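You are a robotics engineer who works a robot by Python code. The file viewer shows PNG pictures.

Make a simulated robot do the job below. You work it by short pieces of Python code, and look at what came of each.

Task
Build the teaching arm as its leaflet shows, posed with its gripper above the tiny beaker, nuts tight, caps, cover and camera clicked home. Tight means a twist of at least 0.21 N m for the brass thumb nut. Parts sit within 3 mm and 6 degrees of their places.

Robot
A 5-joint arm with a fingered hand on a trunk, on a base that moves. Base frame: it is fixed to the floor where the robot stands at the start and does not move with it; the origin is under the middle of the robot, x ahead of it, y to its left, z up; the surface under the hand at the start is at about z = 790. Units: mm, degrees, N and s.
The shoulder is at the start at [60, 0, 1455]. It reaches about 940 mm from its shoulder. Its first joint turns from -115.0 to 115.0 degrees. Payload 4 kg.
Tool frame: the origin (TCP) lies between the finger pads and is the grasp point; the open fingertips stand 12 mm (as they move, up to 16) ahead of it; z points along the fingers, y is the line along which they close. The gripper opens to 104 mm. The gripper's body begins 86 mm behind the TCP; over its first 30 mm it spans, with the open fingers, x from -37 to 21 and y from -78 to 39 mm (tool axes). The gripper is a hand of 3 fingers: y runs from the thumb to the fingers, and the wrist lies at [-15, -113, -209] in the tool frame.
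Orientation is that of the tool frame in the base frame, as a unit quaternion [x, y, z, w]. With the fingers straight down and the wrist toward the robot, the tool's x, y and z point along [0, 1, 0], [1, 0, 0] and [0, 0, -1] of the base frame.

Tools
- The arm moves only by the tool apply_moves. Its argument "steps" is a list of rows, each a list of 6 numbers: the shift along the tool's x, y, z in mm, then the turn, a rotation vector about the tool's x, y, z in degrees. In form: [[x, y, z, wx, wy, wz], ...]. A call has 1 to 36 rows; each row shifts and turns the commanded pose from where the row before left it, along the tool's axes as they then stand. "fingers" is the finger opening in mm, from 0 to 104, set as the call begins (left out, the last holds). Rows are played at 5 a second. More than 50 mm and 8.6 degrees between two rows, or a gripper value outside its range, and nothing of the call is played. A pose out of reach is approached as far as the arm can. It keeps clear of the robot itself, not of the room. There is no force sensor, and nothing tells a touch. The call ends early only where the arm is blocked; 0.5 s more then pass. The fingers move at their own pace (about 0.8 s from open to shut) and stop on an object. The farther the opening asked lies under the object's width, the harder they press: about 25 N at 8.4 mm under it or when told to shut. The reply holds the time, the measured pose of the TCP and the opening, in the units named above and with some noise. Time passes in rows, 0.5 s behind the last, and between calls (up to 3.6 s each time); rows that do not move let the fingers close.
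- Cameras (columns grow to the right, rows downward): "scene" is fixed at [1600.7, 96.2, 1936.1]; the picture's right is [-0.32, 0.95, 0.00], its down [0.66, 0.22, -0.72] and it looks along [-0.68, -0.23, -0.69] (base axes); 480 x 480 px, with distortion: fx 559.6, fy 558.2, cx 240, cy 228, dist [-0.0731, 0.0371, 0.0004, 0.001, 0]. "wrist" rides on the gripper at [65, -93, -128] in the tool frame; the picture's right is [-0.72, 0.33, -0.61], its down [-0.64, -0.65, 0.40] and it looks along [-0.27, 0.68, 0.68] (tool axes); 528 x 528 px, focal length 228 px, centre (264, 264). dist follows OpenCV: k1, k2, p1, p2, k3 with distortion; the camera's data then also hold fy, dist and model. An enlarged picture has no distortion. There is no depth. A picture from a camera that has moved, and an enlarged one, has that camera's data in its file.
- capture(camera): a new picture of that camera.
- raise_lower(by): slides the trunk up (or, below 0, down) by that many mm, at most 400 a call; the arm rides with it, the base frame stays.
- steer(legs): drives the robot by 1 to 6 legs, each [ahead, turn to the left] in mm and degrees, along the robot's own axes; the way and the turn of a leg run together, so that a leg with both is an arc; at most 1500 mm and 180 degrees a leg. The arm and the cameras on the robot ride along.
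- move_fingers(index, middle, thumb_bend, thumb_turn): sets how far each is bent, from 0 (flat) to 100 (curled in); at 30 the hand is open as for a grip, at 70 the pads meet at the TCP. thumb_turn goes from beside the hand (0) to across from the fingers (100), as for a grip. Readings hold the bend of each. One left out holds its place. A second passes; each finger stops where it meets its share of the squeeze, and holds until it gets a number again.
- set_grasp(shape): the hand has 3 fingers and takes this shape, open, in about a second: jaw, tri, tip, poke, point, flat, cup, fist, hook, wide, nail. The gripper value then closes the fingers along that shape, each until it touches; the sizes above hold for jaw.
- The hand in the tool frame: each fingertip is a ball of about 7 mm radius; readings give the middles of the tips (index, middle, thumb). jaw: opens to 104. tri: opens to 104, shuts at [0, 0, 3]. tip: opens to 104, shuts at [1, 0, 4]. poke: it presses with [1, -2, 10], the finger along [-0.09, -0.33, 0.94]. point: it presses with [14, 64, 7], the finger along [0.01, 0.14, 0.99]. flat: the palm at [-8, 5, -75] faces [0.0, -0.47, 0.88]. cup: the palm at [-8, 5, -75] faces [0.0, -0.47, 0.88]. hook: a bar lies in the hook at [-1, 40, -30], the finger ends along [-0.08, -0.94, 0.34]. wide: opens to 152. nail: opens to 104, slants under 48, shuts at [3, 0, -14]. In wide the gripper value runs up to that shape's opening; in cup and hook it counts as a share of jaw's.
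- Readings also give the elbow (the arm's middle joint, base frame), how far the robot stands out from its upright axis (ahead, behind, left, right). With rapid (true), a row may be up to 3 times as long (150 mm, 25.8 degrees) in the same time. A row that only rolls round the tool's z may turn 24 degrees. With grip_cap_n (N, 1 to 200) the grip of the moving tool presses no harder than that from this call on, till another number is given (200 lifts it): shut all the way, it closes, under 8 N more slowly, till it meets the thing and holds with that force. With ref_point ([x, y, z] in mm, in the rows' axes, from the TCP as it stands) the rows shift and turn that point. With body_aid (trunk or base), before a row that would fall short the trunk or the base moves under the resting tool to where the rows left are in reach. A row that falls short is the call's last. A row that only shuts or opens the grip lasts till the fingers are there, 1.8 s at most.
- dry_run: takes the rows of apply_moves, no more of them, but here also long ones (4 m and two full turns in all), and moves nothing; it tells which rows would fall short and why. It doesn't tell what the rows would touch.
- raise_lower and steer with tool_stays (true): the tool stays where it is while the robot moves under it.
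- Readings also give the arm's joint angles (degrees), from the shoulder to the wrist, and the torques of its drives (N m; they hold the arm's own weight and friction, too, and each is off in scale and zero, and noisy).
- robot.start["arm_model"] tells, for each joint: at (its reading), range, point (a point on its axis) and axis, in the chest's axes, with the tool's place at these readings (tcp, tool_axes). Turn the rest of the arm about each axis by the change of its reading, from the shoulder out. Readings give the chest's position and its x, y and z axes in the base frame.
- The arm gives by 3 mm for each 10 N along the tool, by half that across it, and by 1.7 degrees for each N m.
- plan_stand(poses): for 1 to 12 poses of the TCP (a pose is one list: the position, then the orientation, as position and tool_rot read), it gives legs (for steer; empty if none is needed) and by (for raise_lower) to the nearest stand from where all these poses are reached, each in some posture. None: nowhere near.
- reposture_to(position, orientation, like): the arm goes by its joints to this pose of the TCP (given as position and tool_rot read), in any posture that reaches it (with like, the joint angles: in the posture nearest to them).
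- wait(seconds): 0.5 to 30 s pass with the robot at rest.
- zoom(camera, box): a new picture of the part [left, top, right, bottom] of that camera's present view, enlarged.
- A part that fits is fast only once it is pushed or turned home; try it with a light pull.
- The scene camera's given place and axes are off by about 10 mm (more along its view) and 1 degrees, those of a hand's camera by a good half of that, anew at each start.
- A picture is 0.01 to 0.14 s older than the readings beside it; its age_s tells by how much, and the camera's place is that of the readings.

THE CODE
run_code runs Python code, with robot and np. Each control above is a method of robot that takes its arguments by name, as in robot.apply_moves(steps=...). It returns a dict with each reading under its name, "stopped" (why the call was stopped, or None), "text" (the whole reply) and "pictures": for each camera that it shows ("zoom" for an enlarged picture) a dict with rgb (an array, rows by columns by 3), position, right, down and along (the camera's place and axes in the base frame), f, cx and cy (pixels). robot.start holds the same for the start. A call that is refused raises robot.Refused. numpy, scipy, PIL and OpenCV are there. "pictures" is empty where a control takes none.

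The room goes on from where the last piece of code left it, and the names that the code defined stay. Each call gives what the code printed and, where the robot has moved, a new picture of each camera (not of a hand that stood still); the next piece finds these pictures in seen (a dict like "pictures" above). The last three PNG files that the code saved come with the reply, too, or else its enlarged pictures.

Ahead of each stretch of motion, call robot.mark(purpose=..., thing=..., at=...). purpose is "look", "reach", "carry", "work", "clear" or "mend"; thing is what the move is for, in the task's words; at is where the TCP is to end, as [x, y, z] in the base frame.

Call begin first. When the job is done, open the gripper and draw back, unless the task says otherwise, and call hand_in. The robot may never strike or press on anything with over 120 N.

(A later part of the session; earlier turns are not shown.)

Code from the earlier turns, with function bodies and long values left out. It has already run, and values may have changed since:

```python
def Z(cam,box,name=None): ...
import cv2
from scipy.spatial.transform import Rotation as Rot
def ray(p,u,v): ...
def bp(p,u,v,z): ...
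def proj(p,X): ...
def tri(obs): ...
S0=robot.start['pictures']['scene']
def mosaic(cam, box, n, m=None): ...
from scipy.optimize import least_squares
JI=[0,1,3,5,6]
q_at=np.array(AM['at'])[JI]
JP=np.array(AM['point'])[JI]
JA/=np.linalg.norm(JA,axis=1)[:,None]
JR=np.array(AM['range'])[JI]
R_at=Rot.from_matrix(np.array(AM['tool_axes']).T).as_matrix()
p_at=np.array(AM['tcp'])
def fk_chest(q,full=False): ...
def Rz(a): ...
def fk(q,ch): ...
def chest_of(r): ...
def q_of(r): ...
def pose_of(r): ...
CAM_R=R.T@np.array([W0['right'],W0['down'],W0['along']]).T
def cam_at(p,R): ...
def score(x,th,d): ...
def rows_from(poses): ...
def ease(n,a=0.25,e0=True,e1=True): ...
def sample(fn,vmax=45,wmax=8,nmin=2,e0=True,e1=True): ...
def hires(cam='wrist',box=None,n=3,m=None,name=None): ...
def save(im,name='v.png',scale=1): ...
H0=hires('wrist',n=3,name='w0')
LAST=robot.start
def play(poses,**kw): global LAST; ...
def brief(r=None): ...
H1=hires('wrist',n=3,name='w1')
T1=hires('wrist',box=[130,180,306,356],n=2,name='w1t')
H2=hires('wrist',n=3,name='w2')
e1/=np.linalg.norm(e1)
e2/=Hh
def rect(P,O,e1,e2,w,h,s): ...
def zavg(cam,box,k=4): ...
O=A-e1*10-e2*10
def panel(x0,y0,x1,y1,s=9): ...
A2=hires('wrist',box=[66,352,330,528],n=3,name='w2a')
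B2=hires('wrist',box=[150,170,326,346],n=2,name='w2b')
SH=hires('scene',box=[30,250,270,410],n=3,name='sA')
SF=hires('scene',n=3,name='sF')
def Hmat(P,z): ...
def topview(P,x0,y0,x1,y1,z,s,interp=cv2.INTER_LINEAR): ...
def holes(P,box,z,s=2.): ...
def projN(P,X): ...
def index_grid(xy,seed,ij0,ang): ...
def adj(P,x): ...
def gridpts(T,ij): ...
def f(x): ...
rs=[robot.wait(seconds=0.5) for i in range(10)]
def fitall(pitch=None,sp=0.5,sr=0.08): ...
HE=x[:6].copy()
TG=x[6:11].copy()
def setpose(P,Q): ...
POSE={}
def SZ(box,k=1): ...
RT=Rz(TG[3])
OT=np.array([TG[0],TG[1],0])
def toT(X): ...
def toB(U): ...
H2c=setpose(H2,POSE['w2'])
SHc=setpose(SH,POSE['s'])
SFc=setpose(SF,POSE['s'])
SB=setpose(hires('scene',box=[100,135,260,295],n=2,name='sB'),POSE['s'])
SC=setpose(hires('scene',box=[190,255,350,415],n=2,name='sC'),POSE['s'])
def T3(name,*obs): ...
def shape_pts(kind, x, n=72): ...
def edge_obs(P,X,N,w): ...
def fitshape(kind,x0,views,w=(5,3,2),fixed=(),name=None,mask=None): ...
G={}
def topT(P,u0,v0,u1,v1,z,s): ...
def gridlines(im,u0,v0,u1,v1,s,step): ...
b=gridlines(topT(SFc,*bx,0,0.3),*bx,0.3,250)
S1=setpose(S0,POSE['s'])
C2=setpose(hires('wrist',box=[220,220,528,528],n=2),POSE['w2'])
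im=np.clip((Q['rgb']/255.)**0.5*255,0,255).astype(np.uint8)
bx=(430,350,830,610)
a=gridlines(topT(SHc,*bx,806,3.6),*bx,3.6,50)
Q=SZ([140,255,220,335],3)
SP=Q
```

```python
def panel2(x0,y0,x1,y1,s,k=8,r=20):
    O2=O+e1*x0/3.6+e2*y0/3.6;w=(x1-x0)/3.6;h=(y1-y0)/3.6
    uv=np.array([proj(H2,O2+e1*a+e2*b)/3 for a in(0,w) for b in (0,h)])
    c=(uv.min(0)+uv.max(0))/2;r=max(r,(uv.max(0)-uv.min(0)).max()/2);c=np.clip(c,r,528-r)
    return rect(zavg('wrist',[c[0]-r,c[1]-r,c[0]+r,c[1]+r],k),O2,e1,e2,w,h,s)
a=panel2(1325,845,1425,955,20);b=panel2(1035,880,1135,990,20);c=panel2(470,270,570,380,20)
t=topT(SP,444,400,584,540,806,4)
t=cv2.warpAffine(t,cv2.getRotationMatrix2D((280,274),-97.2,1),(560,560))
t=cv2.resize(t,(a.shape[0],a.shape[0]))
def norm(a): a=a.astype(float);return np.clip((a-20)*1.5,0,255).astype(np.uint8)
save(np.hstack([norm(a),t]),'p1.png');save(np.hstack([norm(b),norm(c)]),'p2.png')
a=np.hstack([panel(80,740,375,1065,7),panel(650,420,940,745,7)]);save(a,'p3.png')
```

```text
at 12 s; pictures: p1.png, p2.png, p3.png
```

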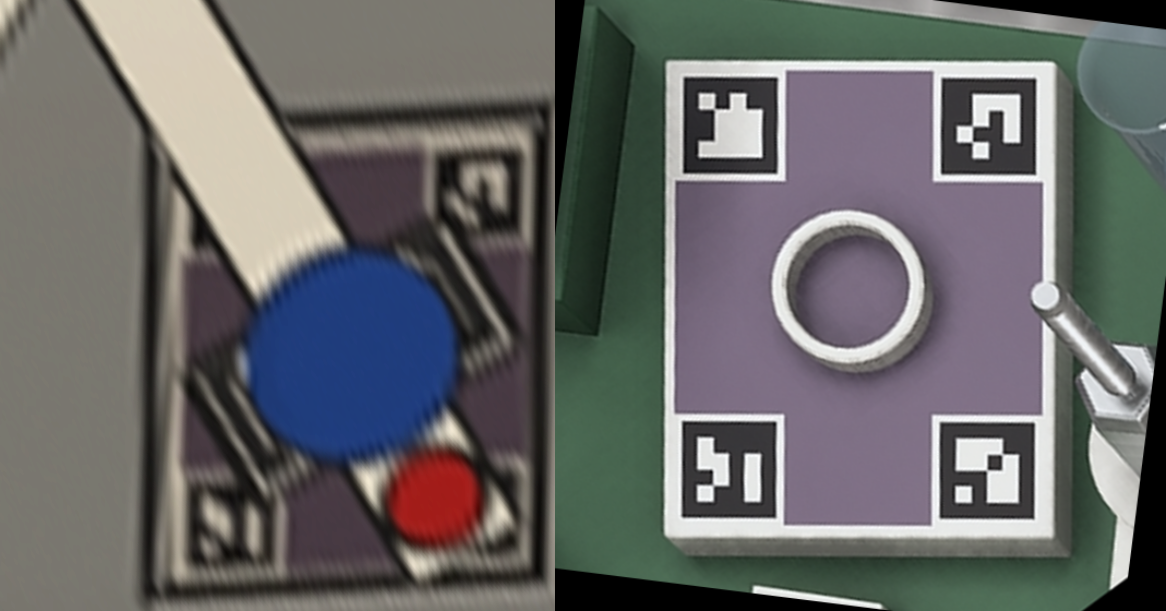

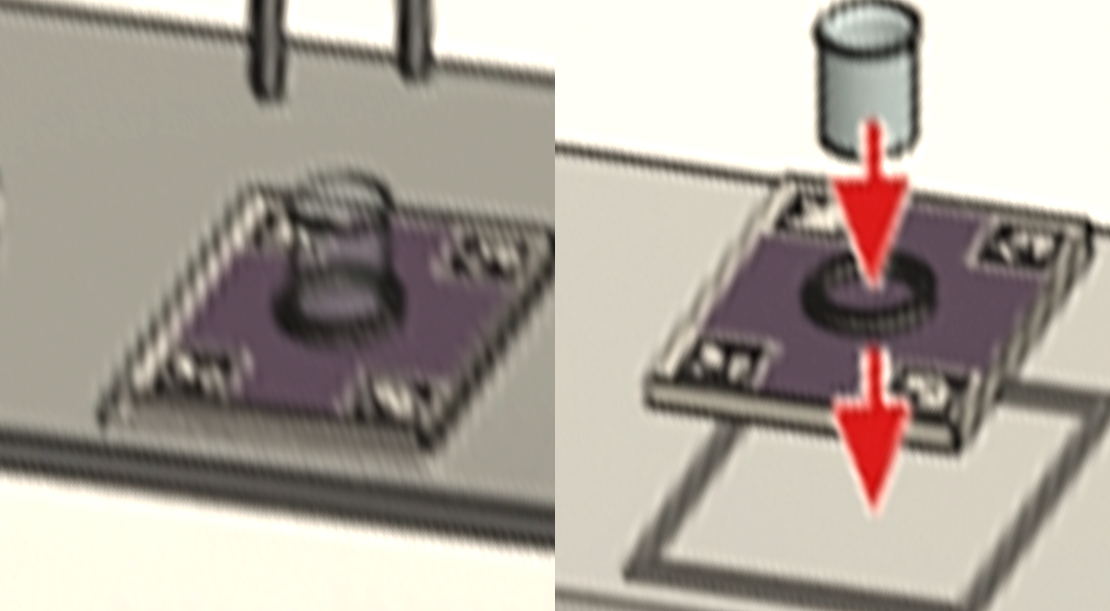

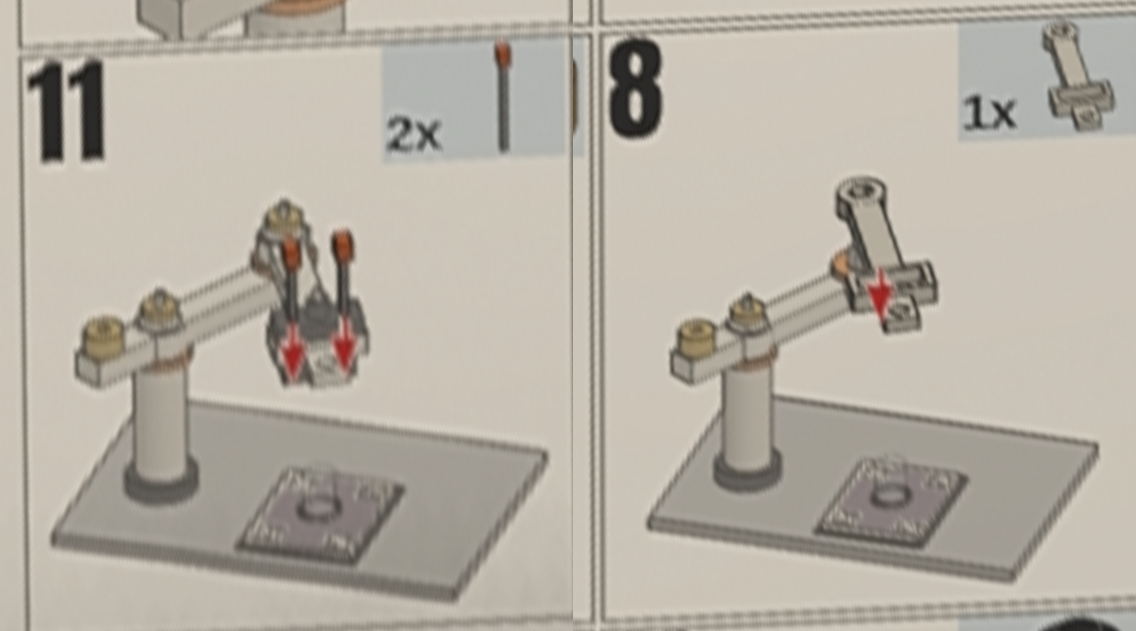

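```python
PITCH=np.array([25.3,25.3]);ZT=789.2
def holesT(P,s=2.5,box=None):
    # P is calibrated roughly; returns grid indices and picture coordinates
    if box is None:
        H,W=P['rgb'].shape[:2];c=[]
        for u in np.linspace(0,W,7):
            for v in np.linspace(0,H,7):
                o,d=ray(P,u,v)
                if d[2]<-0.25: c.append(toT(bp(P,u,v,ZT)))
        c=np.array(c);box=(max(-20,c[:,0].min()-30),max(-20,c[:,1].min()-30),min(1100,c[:,0].max()+30),min(860,c[:,1].max()+30))
    u0,v0,u1,v1=box
    im=topT(P,*box,ZT,s);g=cv2.cvtColor(im,cv2.COLOR_RGB2GRAY);k=int(8*s)*2+1
    bg=cv2.medianBlur(g,k).astype(float)+1;sat=cv2.medianBlur((im.max(2)-im.min(2)).astype(np.uint8),k)
    n,lab,st,cen=cv2.connectedComponentsWithStats((g/bg<0.6).astype(np.uint8));out=[]
    for i in range(1,n):
        x,y,w,h,a=st[i]
        if 14*s*s<a<48*s*s and 4.2*s<w<8.5*s and 4.2*s<h<8.5*s and a>0.55*w*h and sat[int(cen[i][1]),int(cen[i][0])]<22:
            m=(lab[y:y+h,x:x+w]==i).astype(np.uint8);m2=np.zeros_like(m);cv2.fillConvexPoly(m2,cv2.convexHull(cv2.findNonZero(m)),1)
            yy,xx=np.nonzero(m2);out.append([u0+(x+xx.mean())/s,v1-(y+yy.mean())/s,ZT])
    return np.array(out)
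def locate(P,verbose=True):
    U=holesT(P);uv=projN(P,toB(U));g=U[:,:2]/PITCH
    off=np.angle(np.exp(2j*np.pi*g).mean(0))/2/np.pi;ij=np.round(g-off);ok=np.linalg.norm(g-off-ij,axis=1)<0.2
    for it in range(3):
        X=toB(np.c_[ij*PITCH,np.full(len(ij),ZT)])
        o=least_squares(lambda x:np.r_[(projN(adj(P,x),X[ok])-uv[ok]).ravel(),x[:3]/30,x[3:]/3],np.zeros(6),loss='soft_l1',f_scale=0.4)
        Q=adj(P,o.x);g=np.array([toT(bp(Q,a,b,ZT))[:2] for a,b in uv])/PITCH;ij=np.round(g);ok=np.linalg.norm(g-ij,axis=1)<0.035
    if verbose: print('locate n',ok.sum(),'rms %.2f'%np.std(o.fun[:-6]),'shift(T)',(Q['position']-P['position'])@RT,'rot',o.x[3:])
    return Q,ij[ok],uv[ok]
VIEWS={}
for nm,P in (('w0',H0),('w1',H1),('w2',H2)):
    Q,ij,uv=locate(adj(P,HE));VIEWS[nm]=(P,ij,uv);POSE[nm]=Q
Q,ij,uv=locate(SFc);POSE['s']=Q;SOBS=(ij,uv)
for nm,P,(ij,uv) in (('s',POSE['s'],SOBS),('w2',POSE['w2'],VIEWS['w2'][1:]),('w1',POSE['w1'],VIEWS['w1'][1:])):
    o=least_squares(lambda x:(projN(adj(P,x[:6]),toB(np.c_[ij*PITCH*[1+x[6]/100,1],np.full(len(ij),ZT)]))-uv).ravel(),np.zeros(7),loss='soft_l1');print(nm,'aspect %',o.x[6])
A2c,B2c,H2c=[setpose(P,POSE['w2']) for P in (A2,B2,H2)];T1c=setpose(T1,POSE['w1']);H1c=setpose(H1,POSE['w1'])
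SHc,SFc,SB,SC,SP=[setpose(P,POSE['s']) for P in (SH,SF,SB,SC,SP)]
for nm in ['black','orangeA','orangeB','cw','cam','washA','nutA','nutB','tube']: G[nm]=fitshape('c',G[nm],[B2c,SB],w=(3,2),name=nm)
G['washB']=fitshape('c',[*G['washB'][:2],G['washA'][2],17.6],[B2c],fixed=(2,),name='washB')
for nm in ['orangeB','nutA','cw']: fitshape('c',G[nm],[T1c],fixed=(2,),name=nm+' T1')
G['ringin']=fitshape('c',[514,471.5,811.6,13.8],[A2c,SP],w=(3,2),name='ring in')
fitshape('c',[514,471.5,811.6,17.3],[A2c,SP],w=(2,2),name='ring out')
G['plate']=fitshape('r',[514,471.5,806,54,44,7.2],[A2c,SP],w=(3,2),name='plate')
G['frameo']=fitshape('r',[469.4,707.7,807,49.5,59.7,1],[A2c,SC],w=(2,2),name='frame outer')
G['framei']=fitshape('r',[469.4,707.7,807,45.5,55.5,1],[A2c,SC],w=(2,2),name='frame inner')
G['h1']=fitshape('h',[676.3,560.8,821.9,10.3,1.5],[A2c,SHc],w=(3,2),name='L1 hex')
G['h2']=fitshape('h',[791.2,467.7,817.5,10.3,-1.2],[A2c,SHc],w=(3,2),name='L2 hex')
fitshape('c',[676.3,560.8,821.9,21],[A2c,SHc],w=(3,2),name='L1 hub');fitshape('c',[791.2,467.7,817.5,21],[A2c,SHc],w=(3,2),name='L2 hub')
fitshape('c',[600,471.9,809.4,8.5],[A2c,SHc],w=(3,2),name='cam hole')
fitshape('r',[640,471,817.5,11.5,29.5,-1.2],[A2c,SHc],w=(4,2),name='servo slot')
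```

```text
locate n 92 rms 0.15 shift(T) [ 0.3  -0.1  -0.31] rot [0.11 0.1  0.07]
locate n 105 rms 0.25 shift(T) [ 0.26  0.94 -0.34] rot [-0.05  0.02 -0.05]
locate n 293 rms 0.15 shift(T) [-0.05 -0.93 -0.23] rot [-0.03 -0.07 -0.02]
locate n 526 rms 0.12 shift(T) [ 0.15  0.13 -0.16] rot [ 0.03 -0.02  0.  ]
s aspect % -0.010646217533463844
w2 aspect % -0.017012328138849567
w1 aspect % -0.06313693873211883
black [ 87.45  32.8  813.41  28.63] n 137 med 0.32
orangeA [168.1   24.2  805.17  25.53] n 144 med 0.27
orangeB [227.42 110.46 805.02  25.5 ] n 144 med 0.3
cw [231.45  22.41 817.08  15.51] n 144 med 0.25
cam [281.46  19.07 837.69  12.43] n 130 med 0.25
washA [122.8   98.93 808.48  17.59] n 143 med 0.3
nutA [283.14 139.28 810.76  14.17] n 140 med 0.32
nutB [237.48 193.72 811.07  14.1 ] n 138 med 0.36
tube [132.8  173.45 906.94  20.83] n 143 med 0.2
washB [ 58.21  98.99 808.48  17.62] n 72 med 0.23
orangeB T1 [227.55 110.38 805.02  25.34] n 72 med 0.22
nutA T1 [283.2  139.6  810.76  14.08] n 69 med 0.48
cw T1 [231.56  22.24 817.08  15.39] n 72 med 0.23
ring in [514.17 470.78 811.19  14.09] n 143 med 0.24
ring out [514.23 470.78 811.2   17.34] n 144 med 0.16
plate [514.2  470.83 806.42  54.61  44.65   6.99] n 123 med 0.08
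frame outer [469.28 707.97 806.91  49.77  59.97   1.06] n 108 med 0.04
frame inner [469.   708.36 806.49  45.76  55.66   1.07] n 108 med 0.09
L1 hex [676.37 560.24 821.65  10.07   1.21] n 144 med 0.21
L2 hex [791.13 467.71 817.62  10.09  -1.18] n 144 med 0.22
L1 hub [676.3  560.24 821.65  20.93] n 102 med 0.2
L2 hub [791.14 467.71 817.54  20.97] n 127 med 0.25
cam hole [599.96 471.51 809.5    8.45] n 144 med 0.2
servo slot [640.66 470.72 817.55  12.41  29.17  -1.13] n 109 med 0.11
at 12 s; pictures: none, as the robot has not moved
```

```python
from scipy.optimize import brentq
from scipy.interpolate import CubicSpline,PchipInterpolator
AX=R_at.T@JA[4];WP=R_at.T@(JP[3]-p_at)
def sh_of(ch): return ch[0]+ch[1]@JP[1]
def ndir(phi=0,beta=0):
    # 'down' in tool axes; phi>0: hand leans to its -x side; beta>0: fingers lower than thumb
    f,b=np.radians([phi,beta]);return np.array([-np.sin(f)*np.cos(b),np.sin(b),np.cos(f)*np.cos(b)])
def solve(X,r=(0,0,0),n=(0,0,1),ch=None,inward=False):
    # tool pose with tool point r at X (base frame) and tool direction n straight down
    ch=ch or chest_of(LAST);S=sh_of(ch);n=np.array(n,float);n/=np.linalg.norm(n);r=np.array(r,float);X=np.array(X,float)
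    R0=Rot.align_vectors([[0,0,-1]],[n])[0].as_matrix()
    a=R0@AX;w=R0@(WP-r);a2=a[:2]/np.linalg.norm(a[:2]);lat=a2[0]*w[1]-a2[1]*w[0]
    d=(X-S)[:2];D=np.linalg.norm(d);az=np.degrees(np.arctan2(d[1],d[0]));off=np.degrees(np.arcsin(lat/D))
    A=az+180-off if inward else az+off
    R=Rz(A-np.degrees(np.arctan2(a2[1],a2[0])))@R0
    return X-R@r,R
L1=np.linalg.norm(JP[2]-JP[1]);L2=np.linalg.norm(JP[3]-JP[2])
def ik(p,R,ch=None):
    ch=ch or chest_of(LAST);pc=ch[1].T@(p-ch[0]);Rc=ch[1].T@R;W=pc+Rc@WP-JP[1]
    az=np.degrees(np.arctan2(W[1],W[0]));rho=np.hypot(W[0],W[1]);D=np.linalg.norm(W)
    e=np.array([np.cos(np.radians(az)),np.sin(np.radians(az)),0]);e0=Rz(-q_at[0])@[1,0,0]
    ang=lambda v,e:np.degrees(np.arctan2(v@e,v[2]))
    u0,f0,h0=ang(JP[2]-JP[1],e0),ang(JP[3]-JP[2],e0)%360,ang(JA[4],e0)%360
    c=(D*D-L1*L1-L2*L2)/(2*L1*L2)
    if c>1: return np.full(5,np.nan)
    bend=np.degrees(np.arccos(c));u=ang(W,e)-np.degrees(np.arctan2(L2*np.sin(np.radians(bend)),L1+L2*np.cos(np.radians(bend))))
    h=ang(Rc@AX,e)%360
    q=np.array([-az,q_at[1]+u-u0,q_at[2]+bend-(f0-u0),q_at[3]+(h-u-bend)-(h0-f0),0.])
    R5=fk_chest(q)[1];q[4]=np.degrees(Rot.from_matrix(R5.T@Rc).as_rotvec()@AX)
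    return q
def yawT(R,v=(0,1,0)):
    d=RT.T@R@np.array(v,float);return np.degrees(np.arctan2(d[1],d[0]))
LAST=rs[-1];print(ik(*pose_of(LAST)),q_of(LAST),L1,L2)
def chestT(u,v,hd,z=1150):
    return toB([u,v,z]),Rz(hd+TG[3])
ch=chest_of(LAST);chl=(ch[0]-[0,0,305],ch[1])
Xr=toB([514.2,470.8,809])
for z in (0,60):
    p,R=solve(Xr+[0,0,z],r=(3,0,-6),ch=chl);print(p,yawT(R),ik(p,R,chl))
pa,Ra=solve(Xr+[0,0,70+305],r=(3,0,-6),ch=ch);qa=ik(pa,Ra);print(qa)
q0=q_of(LAST)
def jpath(q0,q1,ch=None,bump=None,**kw):
    ch=ch or chest_of(LAST);b=np.zeros(5) if bump is None else np.array(bump)
    return sample(lambda s:fk(q0+(q1-q0)*s+b*4*s*(1-s),ch),**kw)
ps=jpath(q0,qa)
for p,R in ps[::3]: print(toT(p),toT(p+R@WP))
print(robot.dry_run(steps=rows_from(ps))['text'])
```

```text
[ 60.9   67.85  22.35  96.8  128.12] [ 60.9  68.5  21.1  97.4 128.1] 341.4354697450164 356.63603295236453
[ 755.31 -328.42  803.  ] -3.058679656532722 [26.45 78.64 45.45 18.91 -0.  ]
[ 755.31 -328.42  863.  ] -3.058679656532722 [26.45 70.87 50.65 21.48 -0.  ]
[26.45 69.72 51.2  22.07 -0.  ]
[ 303.43   89.   1346.53] [ 288.5    77.29 1584.25]
[ 325.3   105.37 1336.36] [ 302.52   94.31 1573.49]
[ 368.92  145.5  1314.47] [ 330.7   134.17 1549.59]
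[ 411.85  198.18 1289.1 ] [ 358.7   184.94 1521.2 ]
[ 445.53  253.75 1264.03] [ 380.35  238.65 1492.94]
[ 471.14  310.01 1239.38] [ 395.33  294.42 1464.96]
[ 490.3   365.6  1215.78] [ 403.45  351.33 1437.42]
[ 504.55  419.98 1194.3 ] [ 404.63  408.38 1410.53]
[ 512.12  456.94 1181.39] [ 401.45  447.33 1392.42]
every row is in reach
fingertips at the last pose, as now bent (base frame): [[809.0, -351.0, 1177.0], [803.0, -367.0, 1176.0], [702.0, -305.0, 1178.0]]
at 12 s; pictures: scene, wrist
```

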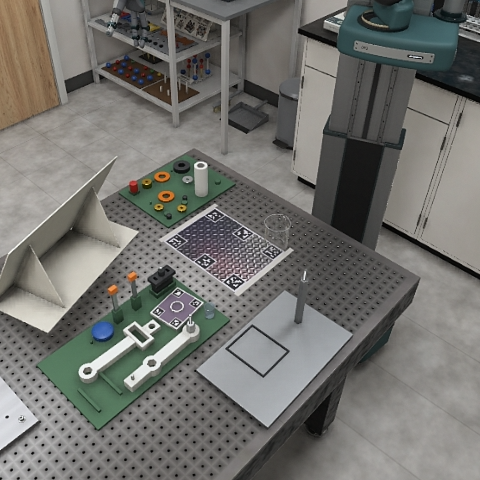

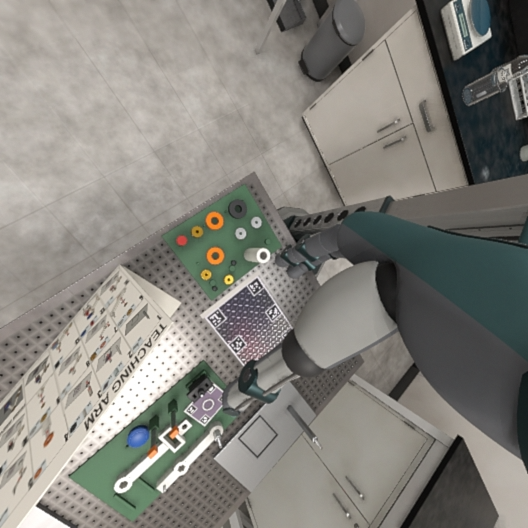

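```python
CMD=None
def sync():
    global CMD
    CMD=pose_of(LAST)
def mark(purpose,thing,at): robot.mark(purpose=purpose,thing=thing,at=[round(float(v),1) for v in at])
def play(poses,**kw):
    global LAST,CMD
    rows=rows_from(poses)
    for i in range(0,len(rows),36):
        r=robot.apply_moves(steps=rows[i:i+36],**kw);LAST=r
        if r['stopped']: print('STOPPED',r['stopped']);print(r['text']);sync();return r
    CMD=poses[-1]
    return r
def brief(r=None):
    r=r or LAST;p,R=pose_of(r)
    s='t %.0f T'%r['clock'];print(s,toT(p),'gap',r['finger_gap'],'q',q_of(r),'yawT %.1f'%yawT(R),'tips',r['fingertips'],'bend',r['bend'])
    if CMD is not None: print('   meas-cmd (T)',(p-CMD[0])@RT,'rot',np.degrees(Rot.from_matrix(R@CMD[1].T).as_rotvec())@RT,'tq',np.array(r['joint torques'])[JI])
def trunk(by,**kw):
    global LAST
    LAST=robot.raise_lower(by=by,**kw);sync();print('trunk',LAST['stopped'],LAST['chest position'])
def shape(s):
    global LAST
    LAST=robot.set_grasp(shape=s)
mark('reach','marker plate',Xr)
shape('nail');brief()
r=play(ps,fingers=44);brief()
trunk(-305);brief()
def W(n=3,box=None,name=None,loc=True):
    P=hires('wrist',box=box,n=n);Q=adj(P,HE)
    if loc:
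        Q,ij,uv=locate(Q)
        if name: VIEWS[name]=(P,ij,uv)
    return Q
V=W(name='v3');save(V,'v.png',0.75)
```

```text
t 13 T [ 302.96   89.31 1346.5 ] gap 103.3 q [ 60.9  68.5  21.1  97.4 128.1] yawT -169.3 tips [[0.8, 58.6, 3.1], [-8.8, -3.3, -45.8], [0.8, -58.6, 1.1]] bend [30.0, 92.0, 30.0, 97.0]
t 19 T [ 513.73  466.49 1179.9 ] gap 44.0 q [26.5 69.9 50.4 22.9 -0.2] yawT -3.0 tips [[0.5, 28.6, -14.0], [-9.1, -3.7, -47.4], [1.0, -29.8, -15.0]] bend [62.0, 93.0, 41.0, 100.0]
   meas-cmd (T) [-0.3  -1.29  1.94] rot [-0.19  0.13  0.05] tq [  0.18 -34.93  -6.37  -0.68  -0.02]
trunk None [-0.3, -0.5, 1150.2]
t 23 T [515.07 464.89 874.9 ] gap 44.0 q [26.5 69.9 50.4 22.9 -0.1] yawT -3.1 tips [[0.5, 28.6, -14.0], [-9.1, -3.7, -47.4], [1.0, -29.8, -15.0]] bend [62.0, 93.0, 41.0, 100.0]
   meas-cmd (T) [0. 0. 0.] rot [0. 0. 0.] tq [ -0.1  -35.73  -6.27  -0.55   0.03]
locate n 104 rms 0.43 shift(T) [-0.96 -0.89 -0.59] rot [ 0.02 -0.09 -0.09]
at 23 s; pictures: scene, wrist, v.png
```

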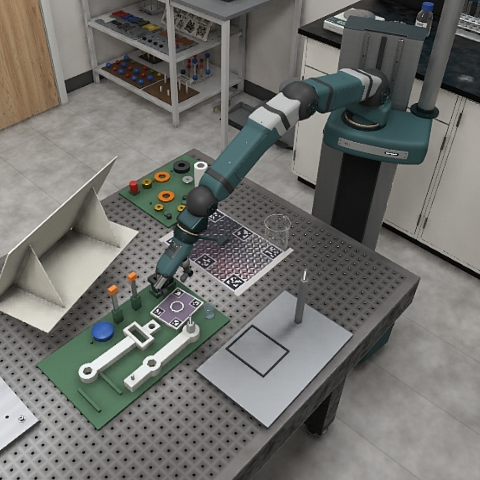

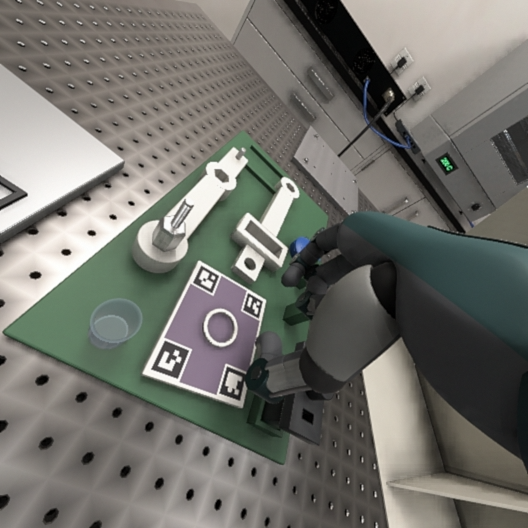

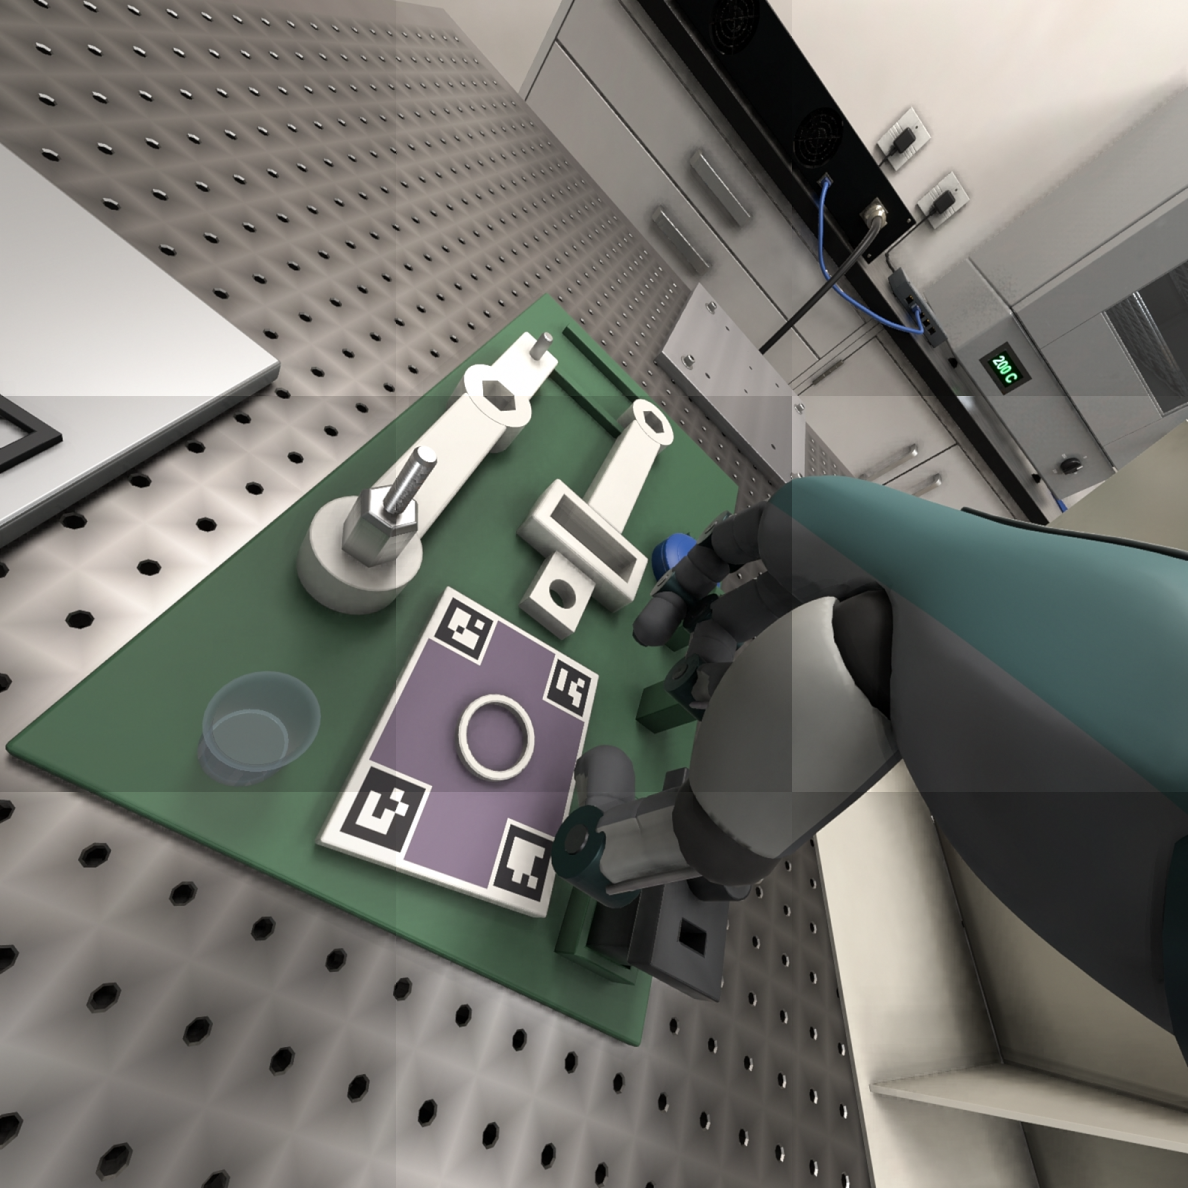

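```python
def WZ(box,V,k=1): return setpose(zavg('wrist',box,k),V)
def toolpose(V):
    # tool pose (base frame, as fixed by the table grid) from a calibrated wrist picture
    c=adj(dict(position=np.array([65,-93,-128.]),right=CAM_R[:,0],down=CAM_R[:,1],along=CAM_R[:,2]),HE)
    Rc=np.array([c['right'],c['down'],c['along']]).T;Rw=np.array([V['right'],V['down'],V['along']]).T
    R=Rw@Rc.T;return V['position']-R@c['position'],R
def gam(im,g=0.6): return np.clip((im/255.)**g*255,0,255).astype(np.uint8)
def draw(P,sc=2,balls=(),shapes=(),pts=(),g=1):
    im=cv2.resize(gam(P['rgb'],g),None,fx=sc,fy=sc,interpolation=cv2.INTER_CUBIC)
    def poly(uv,col): cv2.polylines(im,[np.round((uv*sc-.5)*16).astype(np.int32)],True,col,1,cv2.LINE_AA,4)
    for X,r in balls:
        d=X-P['position'];d/=np.linalg.norm(d);a=np.cross(d,[0.3,0.2,1]);a/=np.linalg.norm(a);b=np.cross(d,a);t=np.linspace(0,2*np.pi,48)[:,None]
        poly(projN(P,X+r*(a*np.cos(t)+b*np.sin(t))),(255,0,0))
    for k,x in shapes:
        if k=='x': poly(projN(P,x),(0,255,255));continue
        x=np.array(x,float)
        if k=='c': X=shape_pts(k,x)[0]
        if k=='h': X=np.array([x[:3]+Rz(x[4]+30+60*i)@[x[3]/.866,0,0] for i in range(6)])
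        if k=='r': X=np.array([x[:3]+Rz(x[5])@[x[3]*a,x[4]*b,0] for a,b in((1,1),(-1,1),(-1,-1),(1,-1))])
        poly(projN(P,toB(X)),(0,255,0))
    for X in pts:
        u,v=projN(P,X)[0]*sc-.5;cv2.drawMarker(im,(int(round(u)),int(round(v))),(255,0,255),cv2.MARKER_CROSS,9,1)
    return im
def SAT(X,half=40,k=1):
    c=proj(S1,X);c=np.clip(c,half,480-half);return SZ([c[0]-half,c[1]-half,c[0]+half,c[1]+half],k)
def WAT(X,V,half=44,k=1):
    c=(projN(V,X)[0]-[V['cx'],V['cy']])/V['f']*227.8+264;c=np.clip(c,half,528-half);return WZ([c[0]-half,c[1]-half,c[0]+half,c[1]+half],V,k)
S1=setpose(S0,POSE['s'])
pt,Rt=toolpose(V);pm,Rm=pose_of(LAST);print(toT(pt),toT(pm),np.degrees(Rot.from_matrix(Rt@Rm.T).as_rotvec())@RT)
tp=[pt+Rt@np.array(t) for t in LAST['fingertips']]
a=WAT((tp[0]+tp[2])/2,V,60,3);b=SAT((tp[0]+tp[2])/2,22,3)
save(np.hstack([draw(a,1.5,[(t,7) for t in tp],g=.6)[:790,:790],draw(b,1.65,[(t,7) for t in tp],g=.6)[:790,:790]]))
```

```text
[513.04 464.78 876.14] [515.07 464.89 874.9 ] [ 0.14 -0.13  0.1 ]
at 23 s; pictures: v.png
```

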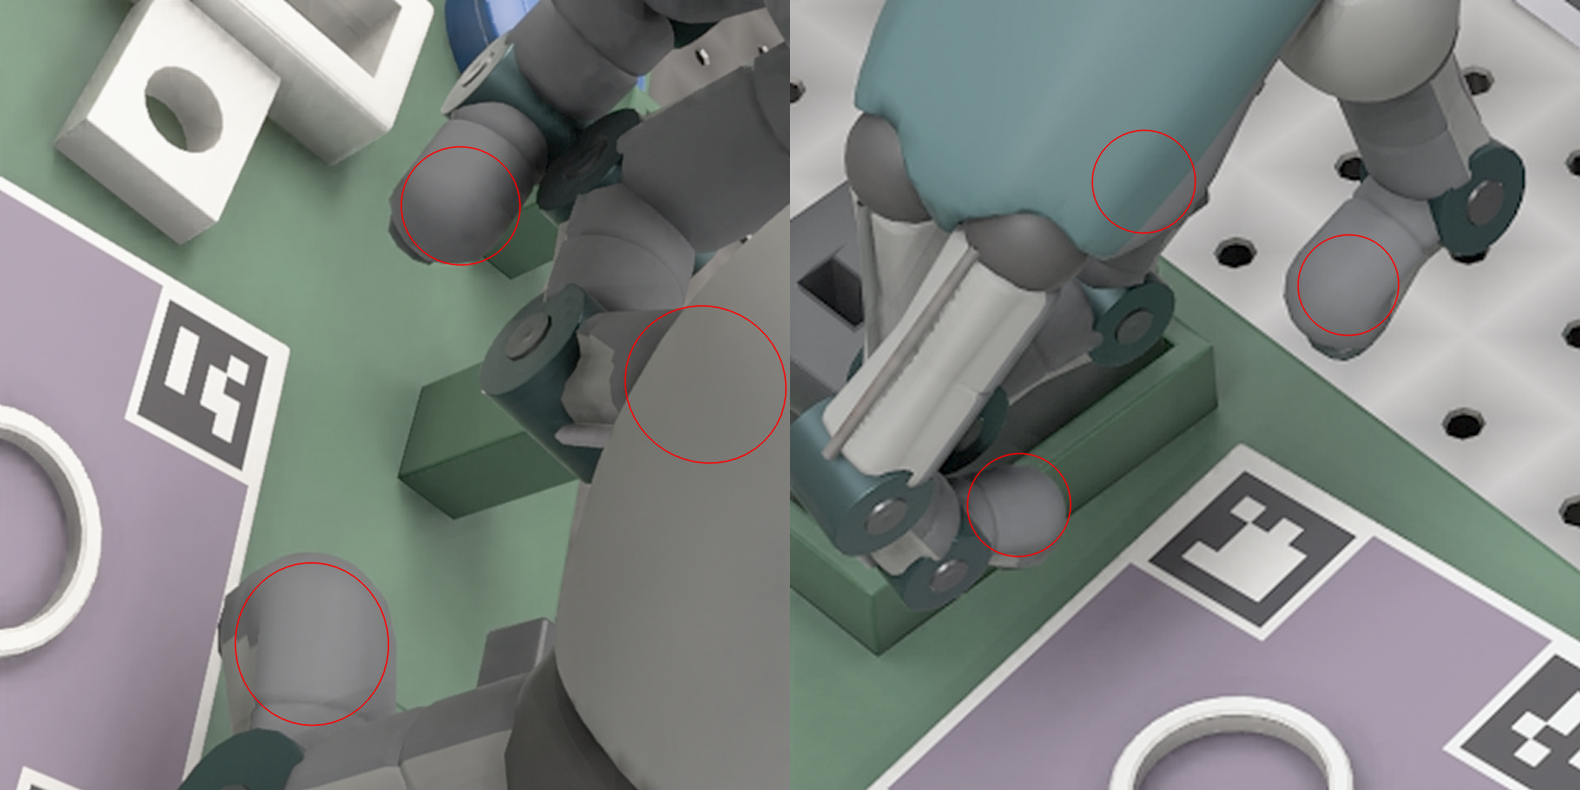

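```python
ERR=np.zeros(3)
def seterr(V):
    global ERR
    pt,Rt=toolpose(V);ERR=pt-CMD[0]
    print('true T',toT(pt),'ERR(T)',ERR@RT,'rot err(T)',np.degrees(Rot.from_matrix(Rt@CMD[1].T).as_rotvec())@RT);return pt,Rt
def rounded(P,rad):
    P=[np.array(p,float) for p in P];out=[P[0]]
    for a,b,c in zip(P[:-2],P[1:-1],P[2:]):
        la,lc=np.linalg.norm(a-b),np.linalg.norm(c-b)
        ra=min(rad,la*(0.5 if len(out)>1 else 0.8));rc=min(rad,lc*(0.5 if c is not P[-1] else 0.8))
        A=b+(a-b)/la*ra;C=b+(c-b)/lc*rc
        out+=[(1-t)**2*A+2*t*(1-t)*b+t*t*C for t in np.linspace(0,1,12)]
    out.append(P[-1]);out=np.array(out);s=np.r_[0,np.cumsum(np.linalg.norm(np.diff(out,axis=0),axis=1))]
    return out,s
def path(pts,r=(0,0,0),n=None,rad=60,vmax=45,wmax=8,win=(0,1),inward=False,start=None,err=True,v0=None,v1=None,acc=14,ch=None):
    # pts: table-frame points for the tool point r. v0,v1: mm per row at the start and the end
    p0,R0=start or CMD;r=np.array(r,float);n0=R0.T@[0,0,-1.];n=n0 if n is None else np.array(n,float)
    P=[p0+R0@r]+[toB(u)-(ERR if err else 0) for u in pts]
    C,s=rounded(P,rad);Ltot=s[-1]
    def fn(t):
        X=np.array([np.interp(t*Ltot,s,C[:,k]) for k in range(3)]) if Ltot>1e-6 else P[-1]
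        w=np.clip((t-win[0])/(win[1]-win[0]),0,1);w=w*w*(3-2*w) if win!=(0,1) else w
        return solve(X,r,n0*(1-w)+n*w,inward=inward,ch=ch)
    return timed(fn,vmax,wmax,v0,v1,acc,first=(p0,R0))
def timed(fn,vmax=45,wmax=8,v0=None,v1=None,acc=14,first=None):
    T=np.linspace(0,1,241);ps=[fn(t) for t in T];rw=np.array(rows_from(ps))
    d=np.maximum(np.linalg.norm(rw[:,:3],axis=1),np.linalg.norm(rw[:,3:],axis=1)*vmax/wmax)+1e-9;s=np.r_[0,np.cumsum(d)]
    v0=v0 or min(vmax,8);v1=v1 or min(vmax,5);sm=(s[1:]+s[:-1])/2
    v=np.minimum(vmax,np.minimum(np.sqrt(v0**2+2*acc*sm*np.minimum(1,sm/30+.05)),np.sqrt(v1**2+2*acc*(s[-1]-sm)*np.minimum(1,(s[-1]-sm)/40+.02))))
    tt=np.r_[0,np.cumsum(d/v)];N=max(1,int(np.ceil(tt[-1])))
    out=[fn(np.interp(k/N*tt[-1],tt,T)) for k in range(N+1)]
    if first is not None: out[0]=first
    return out
def check(ps,ch=None):
    Q=np.array([ik(p,R,ch) for p,R in ps]);bad=np.isnan(Q).any() or (Q<JR[:,0]+1).any() or (Q>JR[:,1]-1).any()
    print('rows',len(ps)-1,'q range',np.nanmin(Q,0),np.nanmax(Q,0),'BAD' if bad else 'ok');return not bad
def go(pts,fingers=None,cap=None,**kw):
    ps=path(pts,**kw);k={}
    Q=np.array([ik(p,R) for p,R in ps])
    if np.isnan(Q).any() or (Q<JR[:,0]+.5).any() or (Q>JR[:,1]-.5).any(): check(ps);raise Exception('out of reach')
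    if fingers is not None:k['fingers']=fingers
    if cap is not None:k['grip_cap_n']=cap
    return play(ps,**k)
def grip(f,cap=None,n=1):
    k={} if cap is None else dict(grip_cap_n=cap)
    return play([CMD]*(n+1),fingers=f,**k)
seterr(V)
rn=(1.0,-0.6,-14.5)
go([[514.2,470.8,840],[514.2,470.8,806.4+8.3]],r=rn,n=(0,0,1),rad=20,vmax=25,v1=3);brief()
V=W();pt,Rt=seterr(V)
def show(V,X=None,shapes=(),hw=50,hs=22,g=.7,tips=True,name='v.png',pts=(),sz=790):
    pt,Rt=toolpose(V);tp=[pt+Rt@np.array(t) for t in LAST['fingertips']]
    X=(tp[0]+tp[2])/2 if X is None else toB(X)
    a=WAT(X,V,hw,2);b=SAT(X,hs,2);B=[(t,7) for t in tp] if tips else []
    save(np.hstack([draw(a,sz/528,B,shapes,pts,g=g)[:sz-1,:sz-1],draw(b,sz/480,B,shapes,pts,g=g)[:sz-1,:sz-1]]),name);return a,b
_=show(V,shapes=[('c',[514.2,470.8,811.2,17.3])])
```

```text
true T [513.04 464.78 876.14] ERR(T) [-2.03 -0.11  1.24] rot err(T) [ 0.14 -0.13  0.1 ]
t 25 T [518.1 471.  800.1] gap 44.0 q [26.2 80.1 43.3 19.1  0.2] yawT -2.9 tips [[0.5, 28.6, -14.0], [-9.1, -3.7, -47.4], [1.0, -29.8, -15.0]] bend [63.0, 93.0, 41.0, 100.0]
   meas-cmd (T) [1.32 1.11 1.14] rot [ 0.09 -0.48 -0.03] tq [ -0.1  -32.61  -4.86  -0.36   0.  ]
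locate n 44 rms 1.18 shift(T) [-2.48 -0.78 -0.53] rot [ 0.1   0.01 -0.09]
true T [516.06 469.77 801.26] ERR(T) [-0.72 -0.12  2.3 ] rot err(T) [ 0.17 -0.57 -0.02]
at 25 s; pictures: scene, wrist, v.png
```

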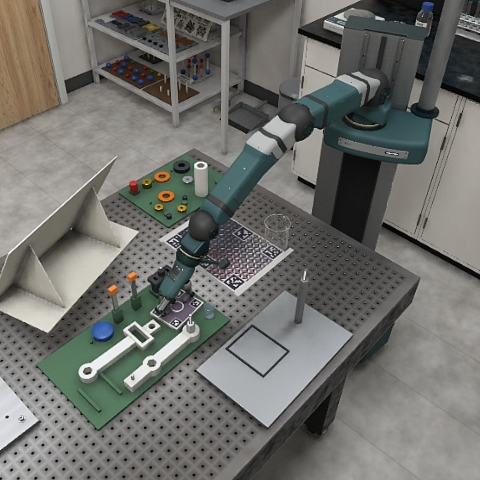

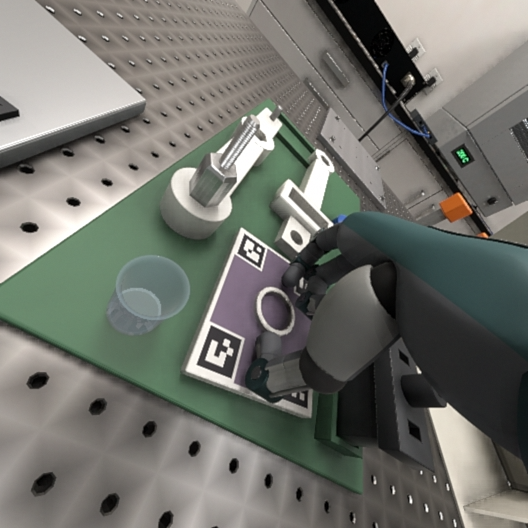

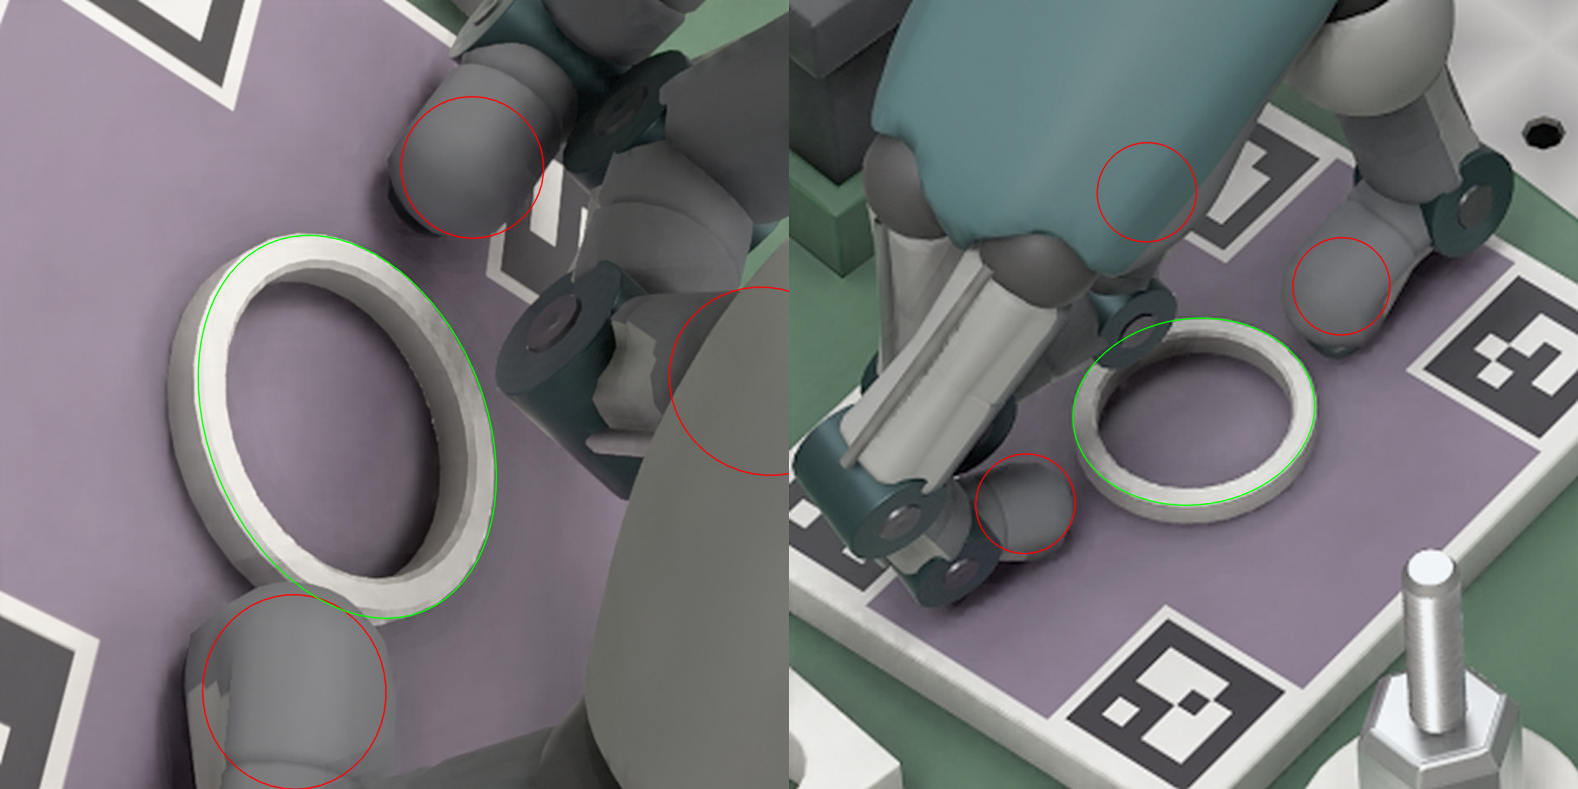

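```python
grip(0,cap=10);brief()
def rel(d,**kw):
    # shift in table axes from the commanded pose
    r=np.array(kw.get('r',(0,0,0)),float);X=toT(CMD[0]+CMD[1]@r)
    d=np.atleast_2d(d)
    return go([X+k for k in d],err=False,**kw)
mark('carry','marker plate',toB([469,708,806]))
rel([0,0,16],vmax=8);brief()
V=W();pt,Rt=seterr(V)
_=show(V,shapes=[('c',[514.2,470.8,811.2+14,17.3])],hw=70,hs=30)
```

```text
t 26 T [517.88 471.01 799.6 ] gap 35.1 q [26.2 80.1 43.3 19.1  0.2] yawT -2.9 tips [[1.2, 20.9, -13.7], [-9.1, -3.7, -47.4], [1.5, -26.2, -14.7]] bend [71.0, 93.0, 44.0, 100.0]
   meas-cmd (T) [1.1  1.12 0.64] rot [ 0.06 -0.32 -0.03] tq [  0.02 -31.82  -5.13  -0.27   0.04]
t 27 T [517.46 470.72 815.5 ] gap 13.1 q [26.2 77.9 45.3 19.5  0.2] yawT -2.9 tips [[2.5, 11.2, -14.2], [-9.1, -3.7, -47.4], [2.4, -17.3, -14.3]] bend [74.0, 93.0, 50.0, 100.0]
   meas-cmd (T) [0.68 0.83 0.54] rot [ 0.06 -0.32 -0.02] tq [ -0.47 -34.22  -6.27  -0.58  -0.01]
locate n 57 rms 0.66 shift(T) [-3.4  -1.02  1.41] rot [-0.01 -0.08 -0.15]
true T [515.78 469.42 815.67] ERR(T) [-1.   -0.46  0.71] rot err(T) [ 0.22 -0.39 -0.04]
at 27 s; pictures: scene, wrist, v.png
```

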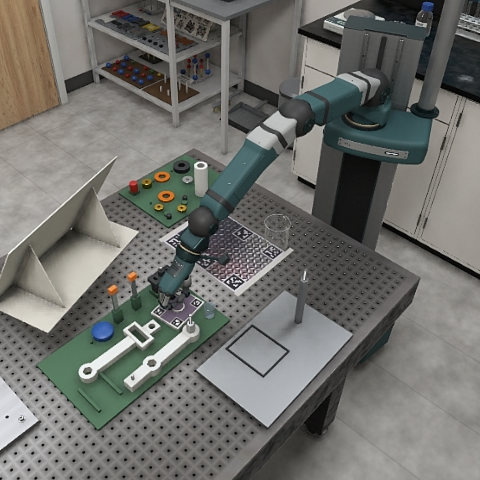

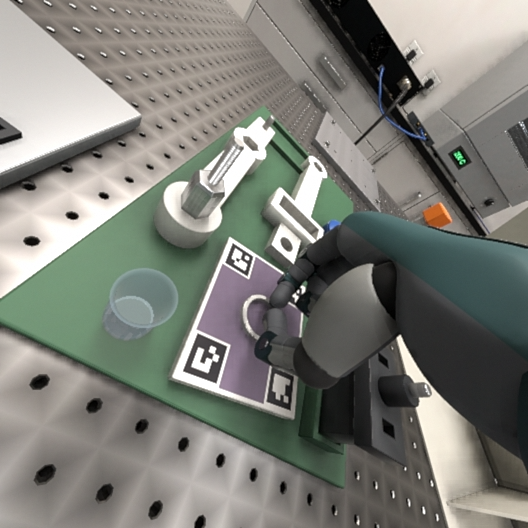

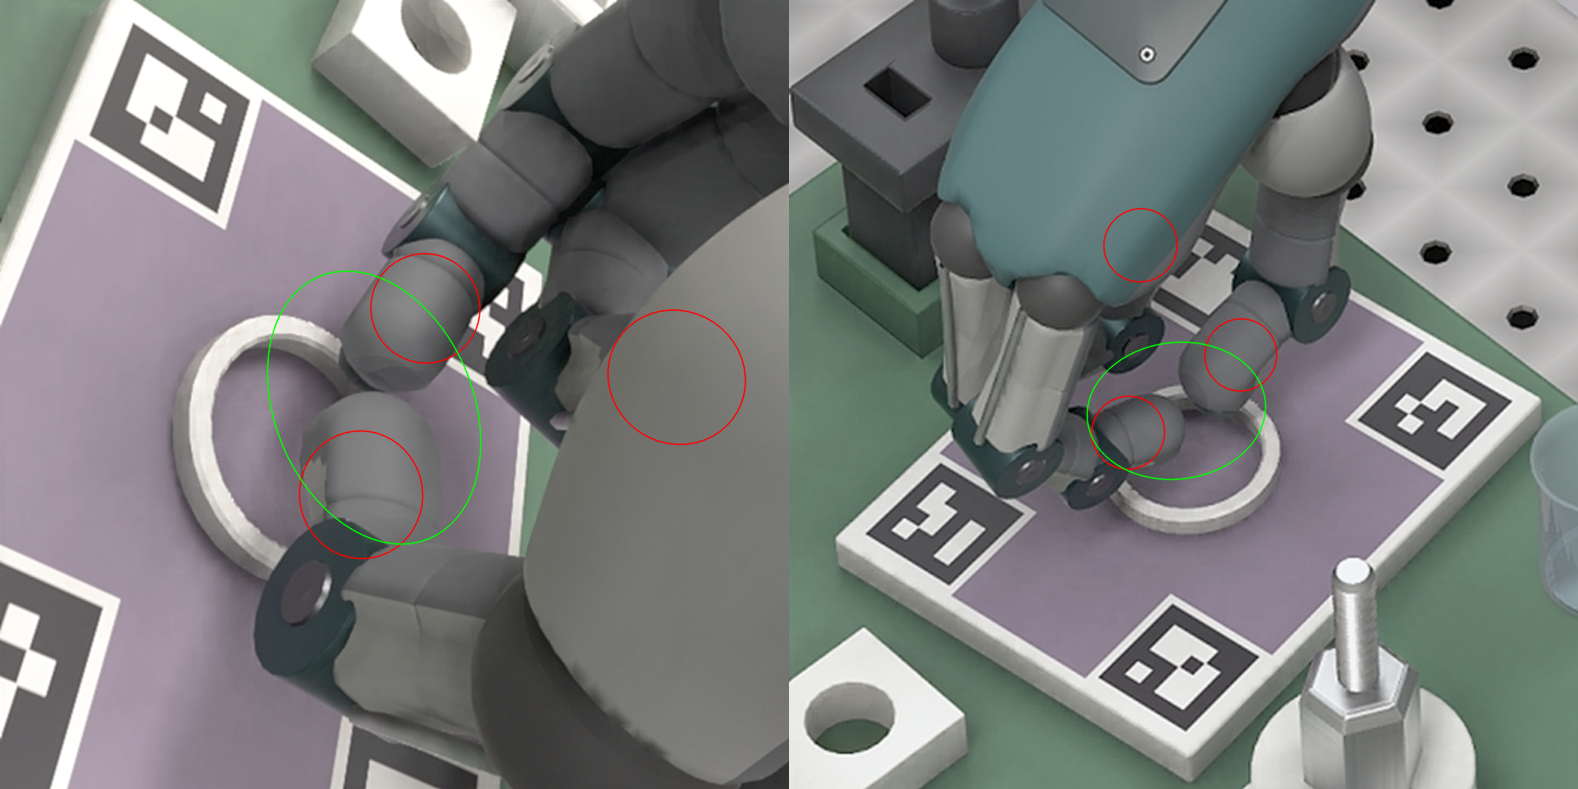

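```python
mark('mend','marker plate',toB([514,478,803]))
rel([0,7,30],vmax=20)
shape('wide');brief()
grip(112,cap=200,n=1);brief()
V=W(name='v4');pt,Rt=seterr(V)
Sx=SZ([140,255,220,335],2)
G['plate']=fitshape('r',G['plate'],[V,Sx],w=(5,3,2),name='plate')
_=show(V,shapes=[('r',G['plate'])],hw=110,hs=40)
```

```text
t 29 T [516.37 477.77 844.8 ] gap 147.0 q [25.7 73.7 48.4 20.5  0.2] yawT -2.4 tips [[6.2, 80.5, -13.4], [-10.9, 76.3, -10.0], [-1.0, -79.9, -12.6]] bend [15.0, 21.0, 1.0, 100.0]
   meas-cmd (T) [-0.41  0.88 -0.16] rot [ 0.06 -0.32 -0.13] tq [ -0.12 -35.44  -6.    -0.73   0.01]
t 31 T [516.37 477.77 844.8 ] gap 114.3 q [25.7 73.7 48.4 20.5  0.2] yawT -2.4 tips [[6.0, 58.6, 2.4], [-11.5, 61.9, 1.4], [-0.4, -57.8, -0.2]] bend [32.0, 29.0, 38.0, 98.0]
   meas-cmd (T) [-0.41  0.88 -0.16] rot [ 0.06 -0.32 -0.13] tq [ -0.16 -34.56  -5.92  -0.61   0.04]
locate n 88 rms 0.74 shift(T) [-3.96 -1.02 -0.12] rot [-0.04 -0.08  0.01]
true T [515.13 476.25 845.6 ] ERR(T) [-1.65 -0.63  0.64] rot err(T) [ 0.24 -0.39 -0.07]
plate [513.03 470.6  804.54  52.75  44.78   7.48] n 77 med 0.09
at 31 s; pictures: scene, wrist, v.png
```

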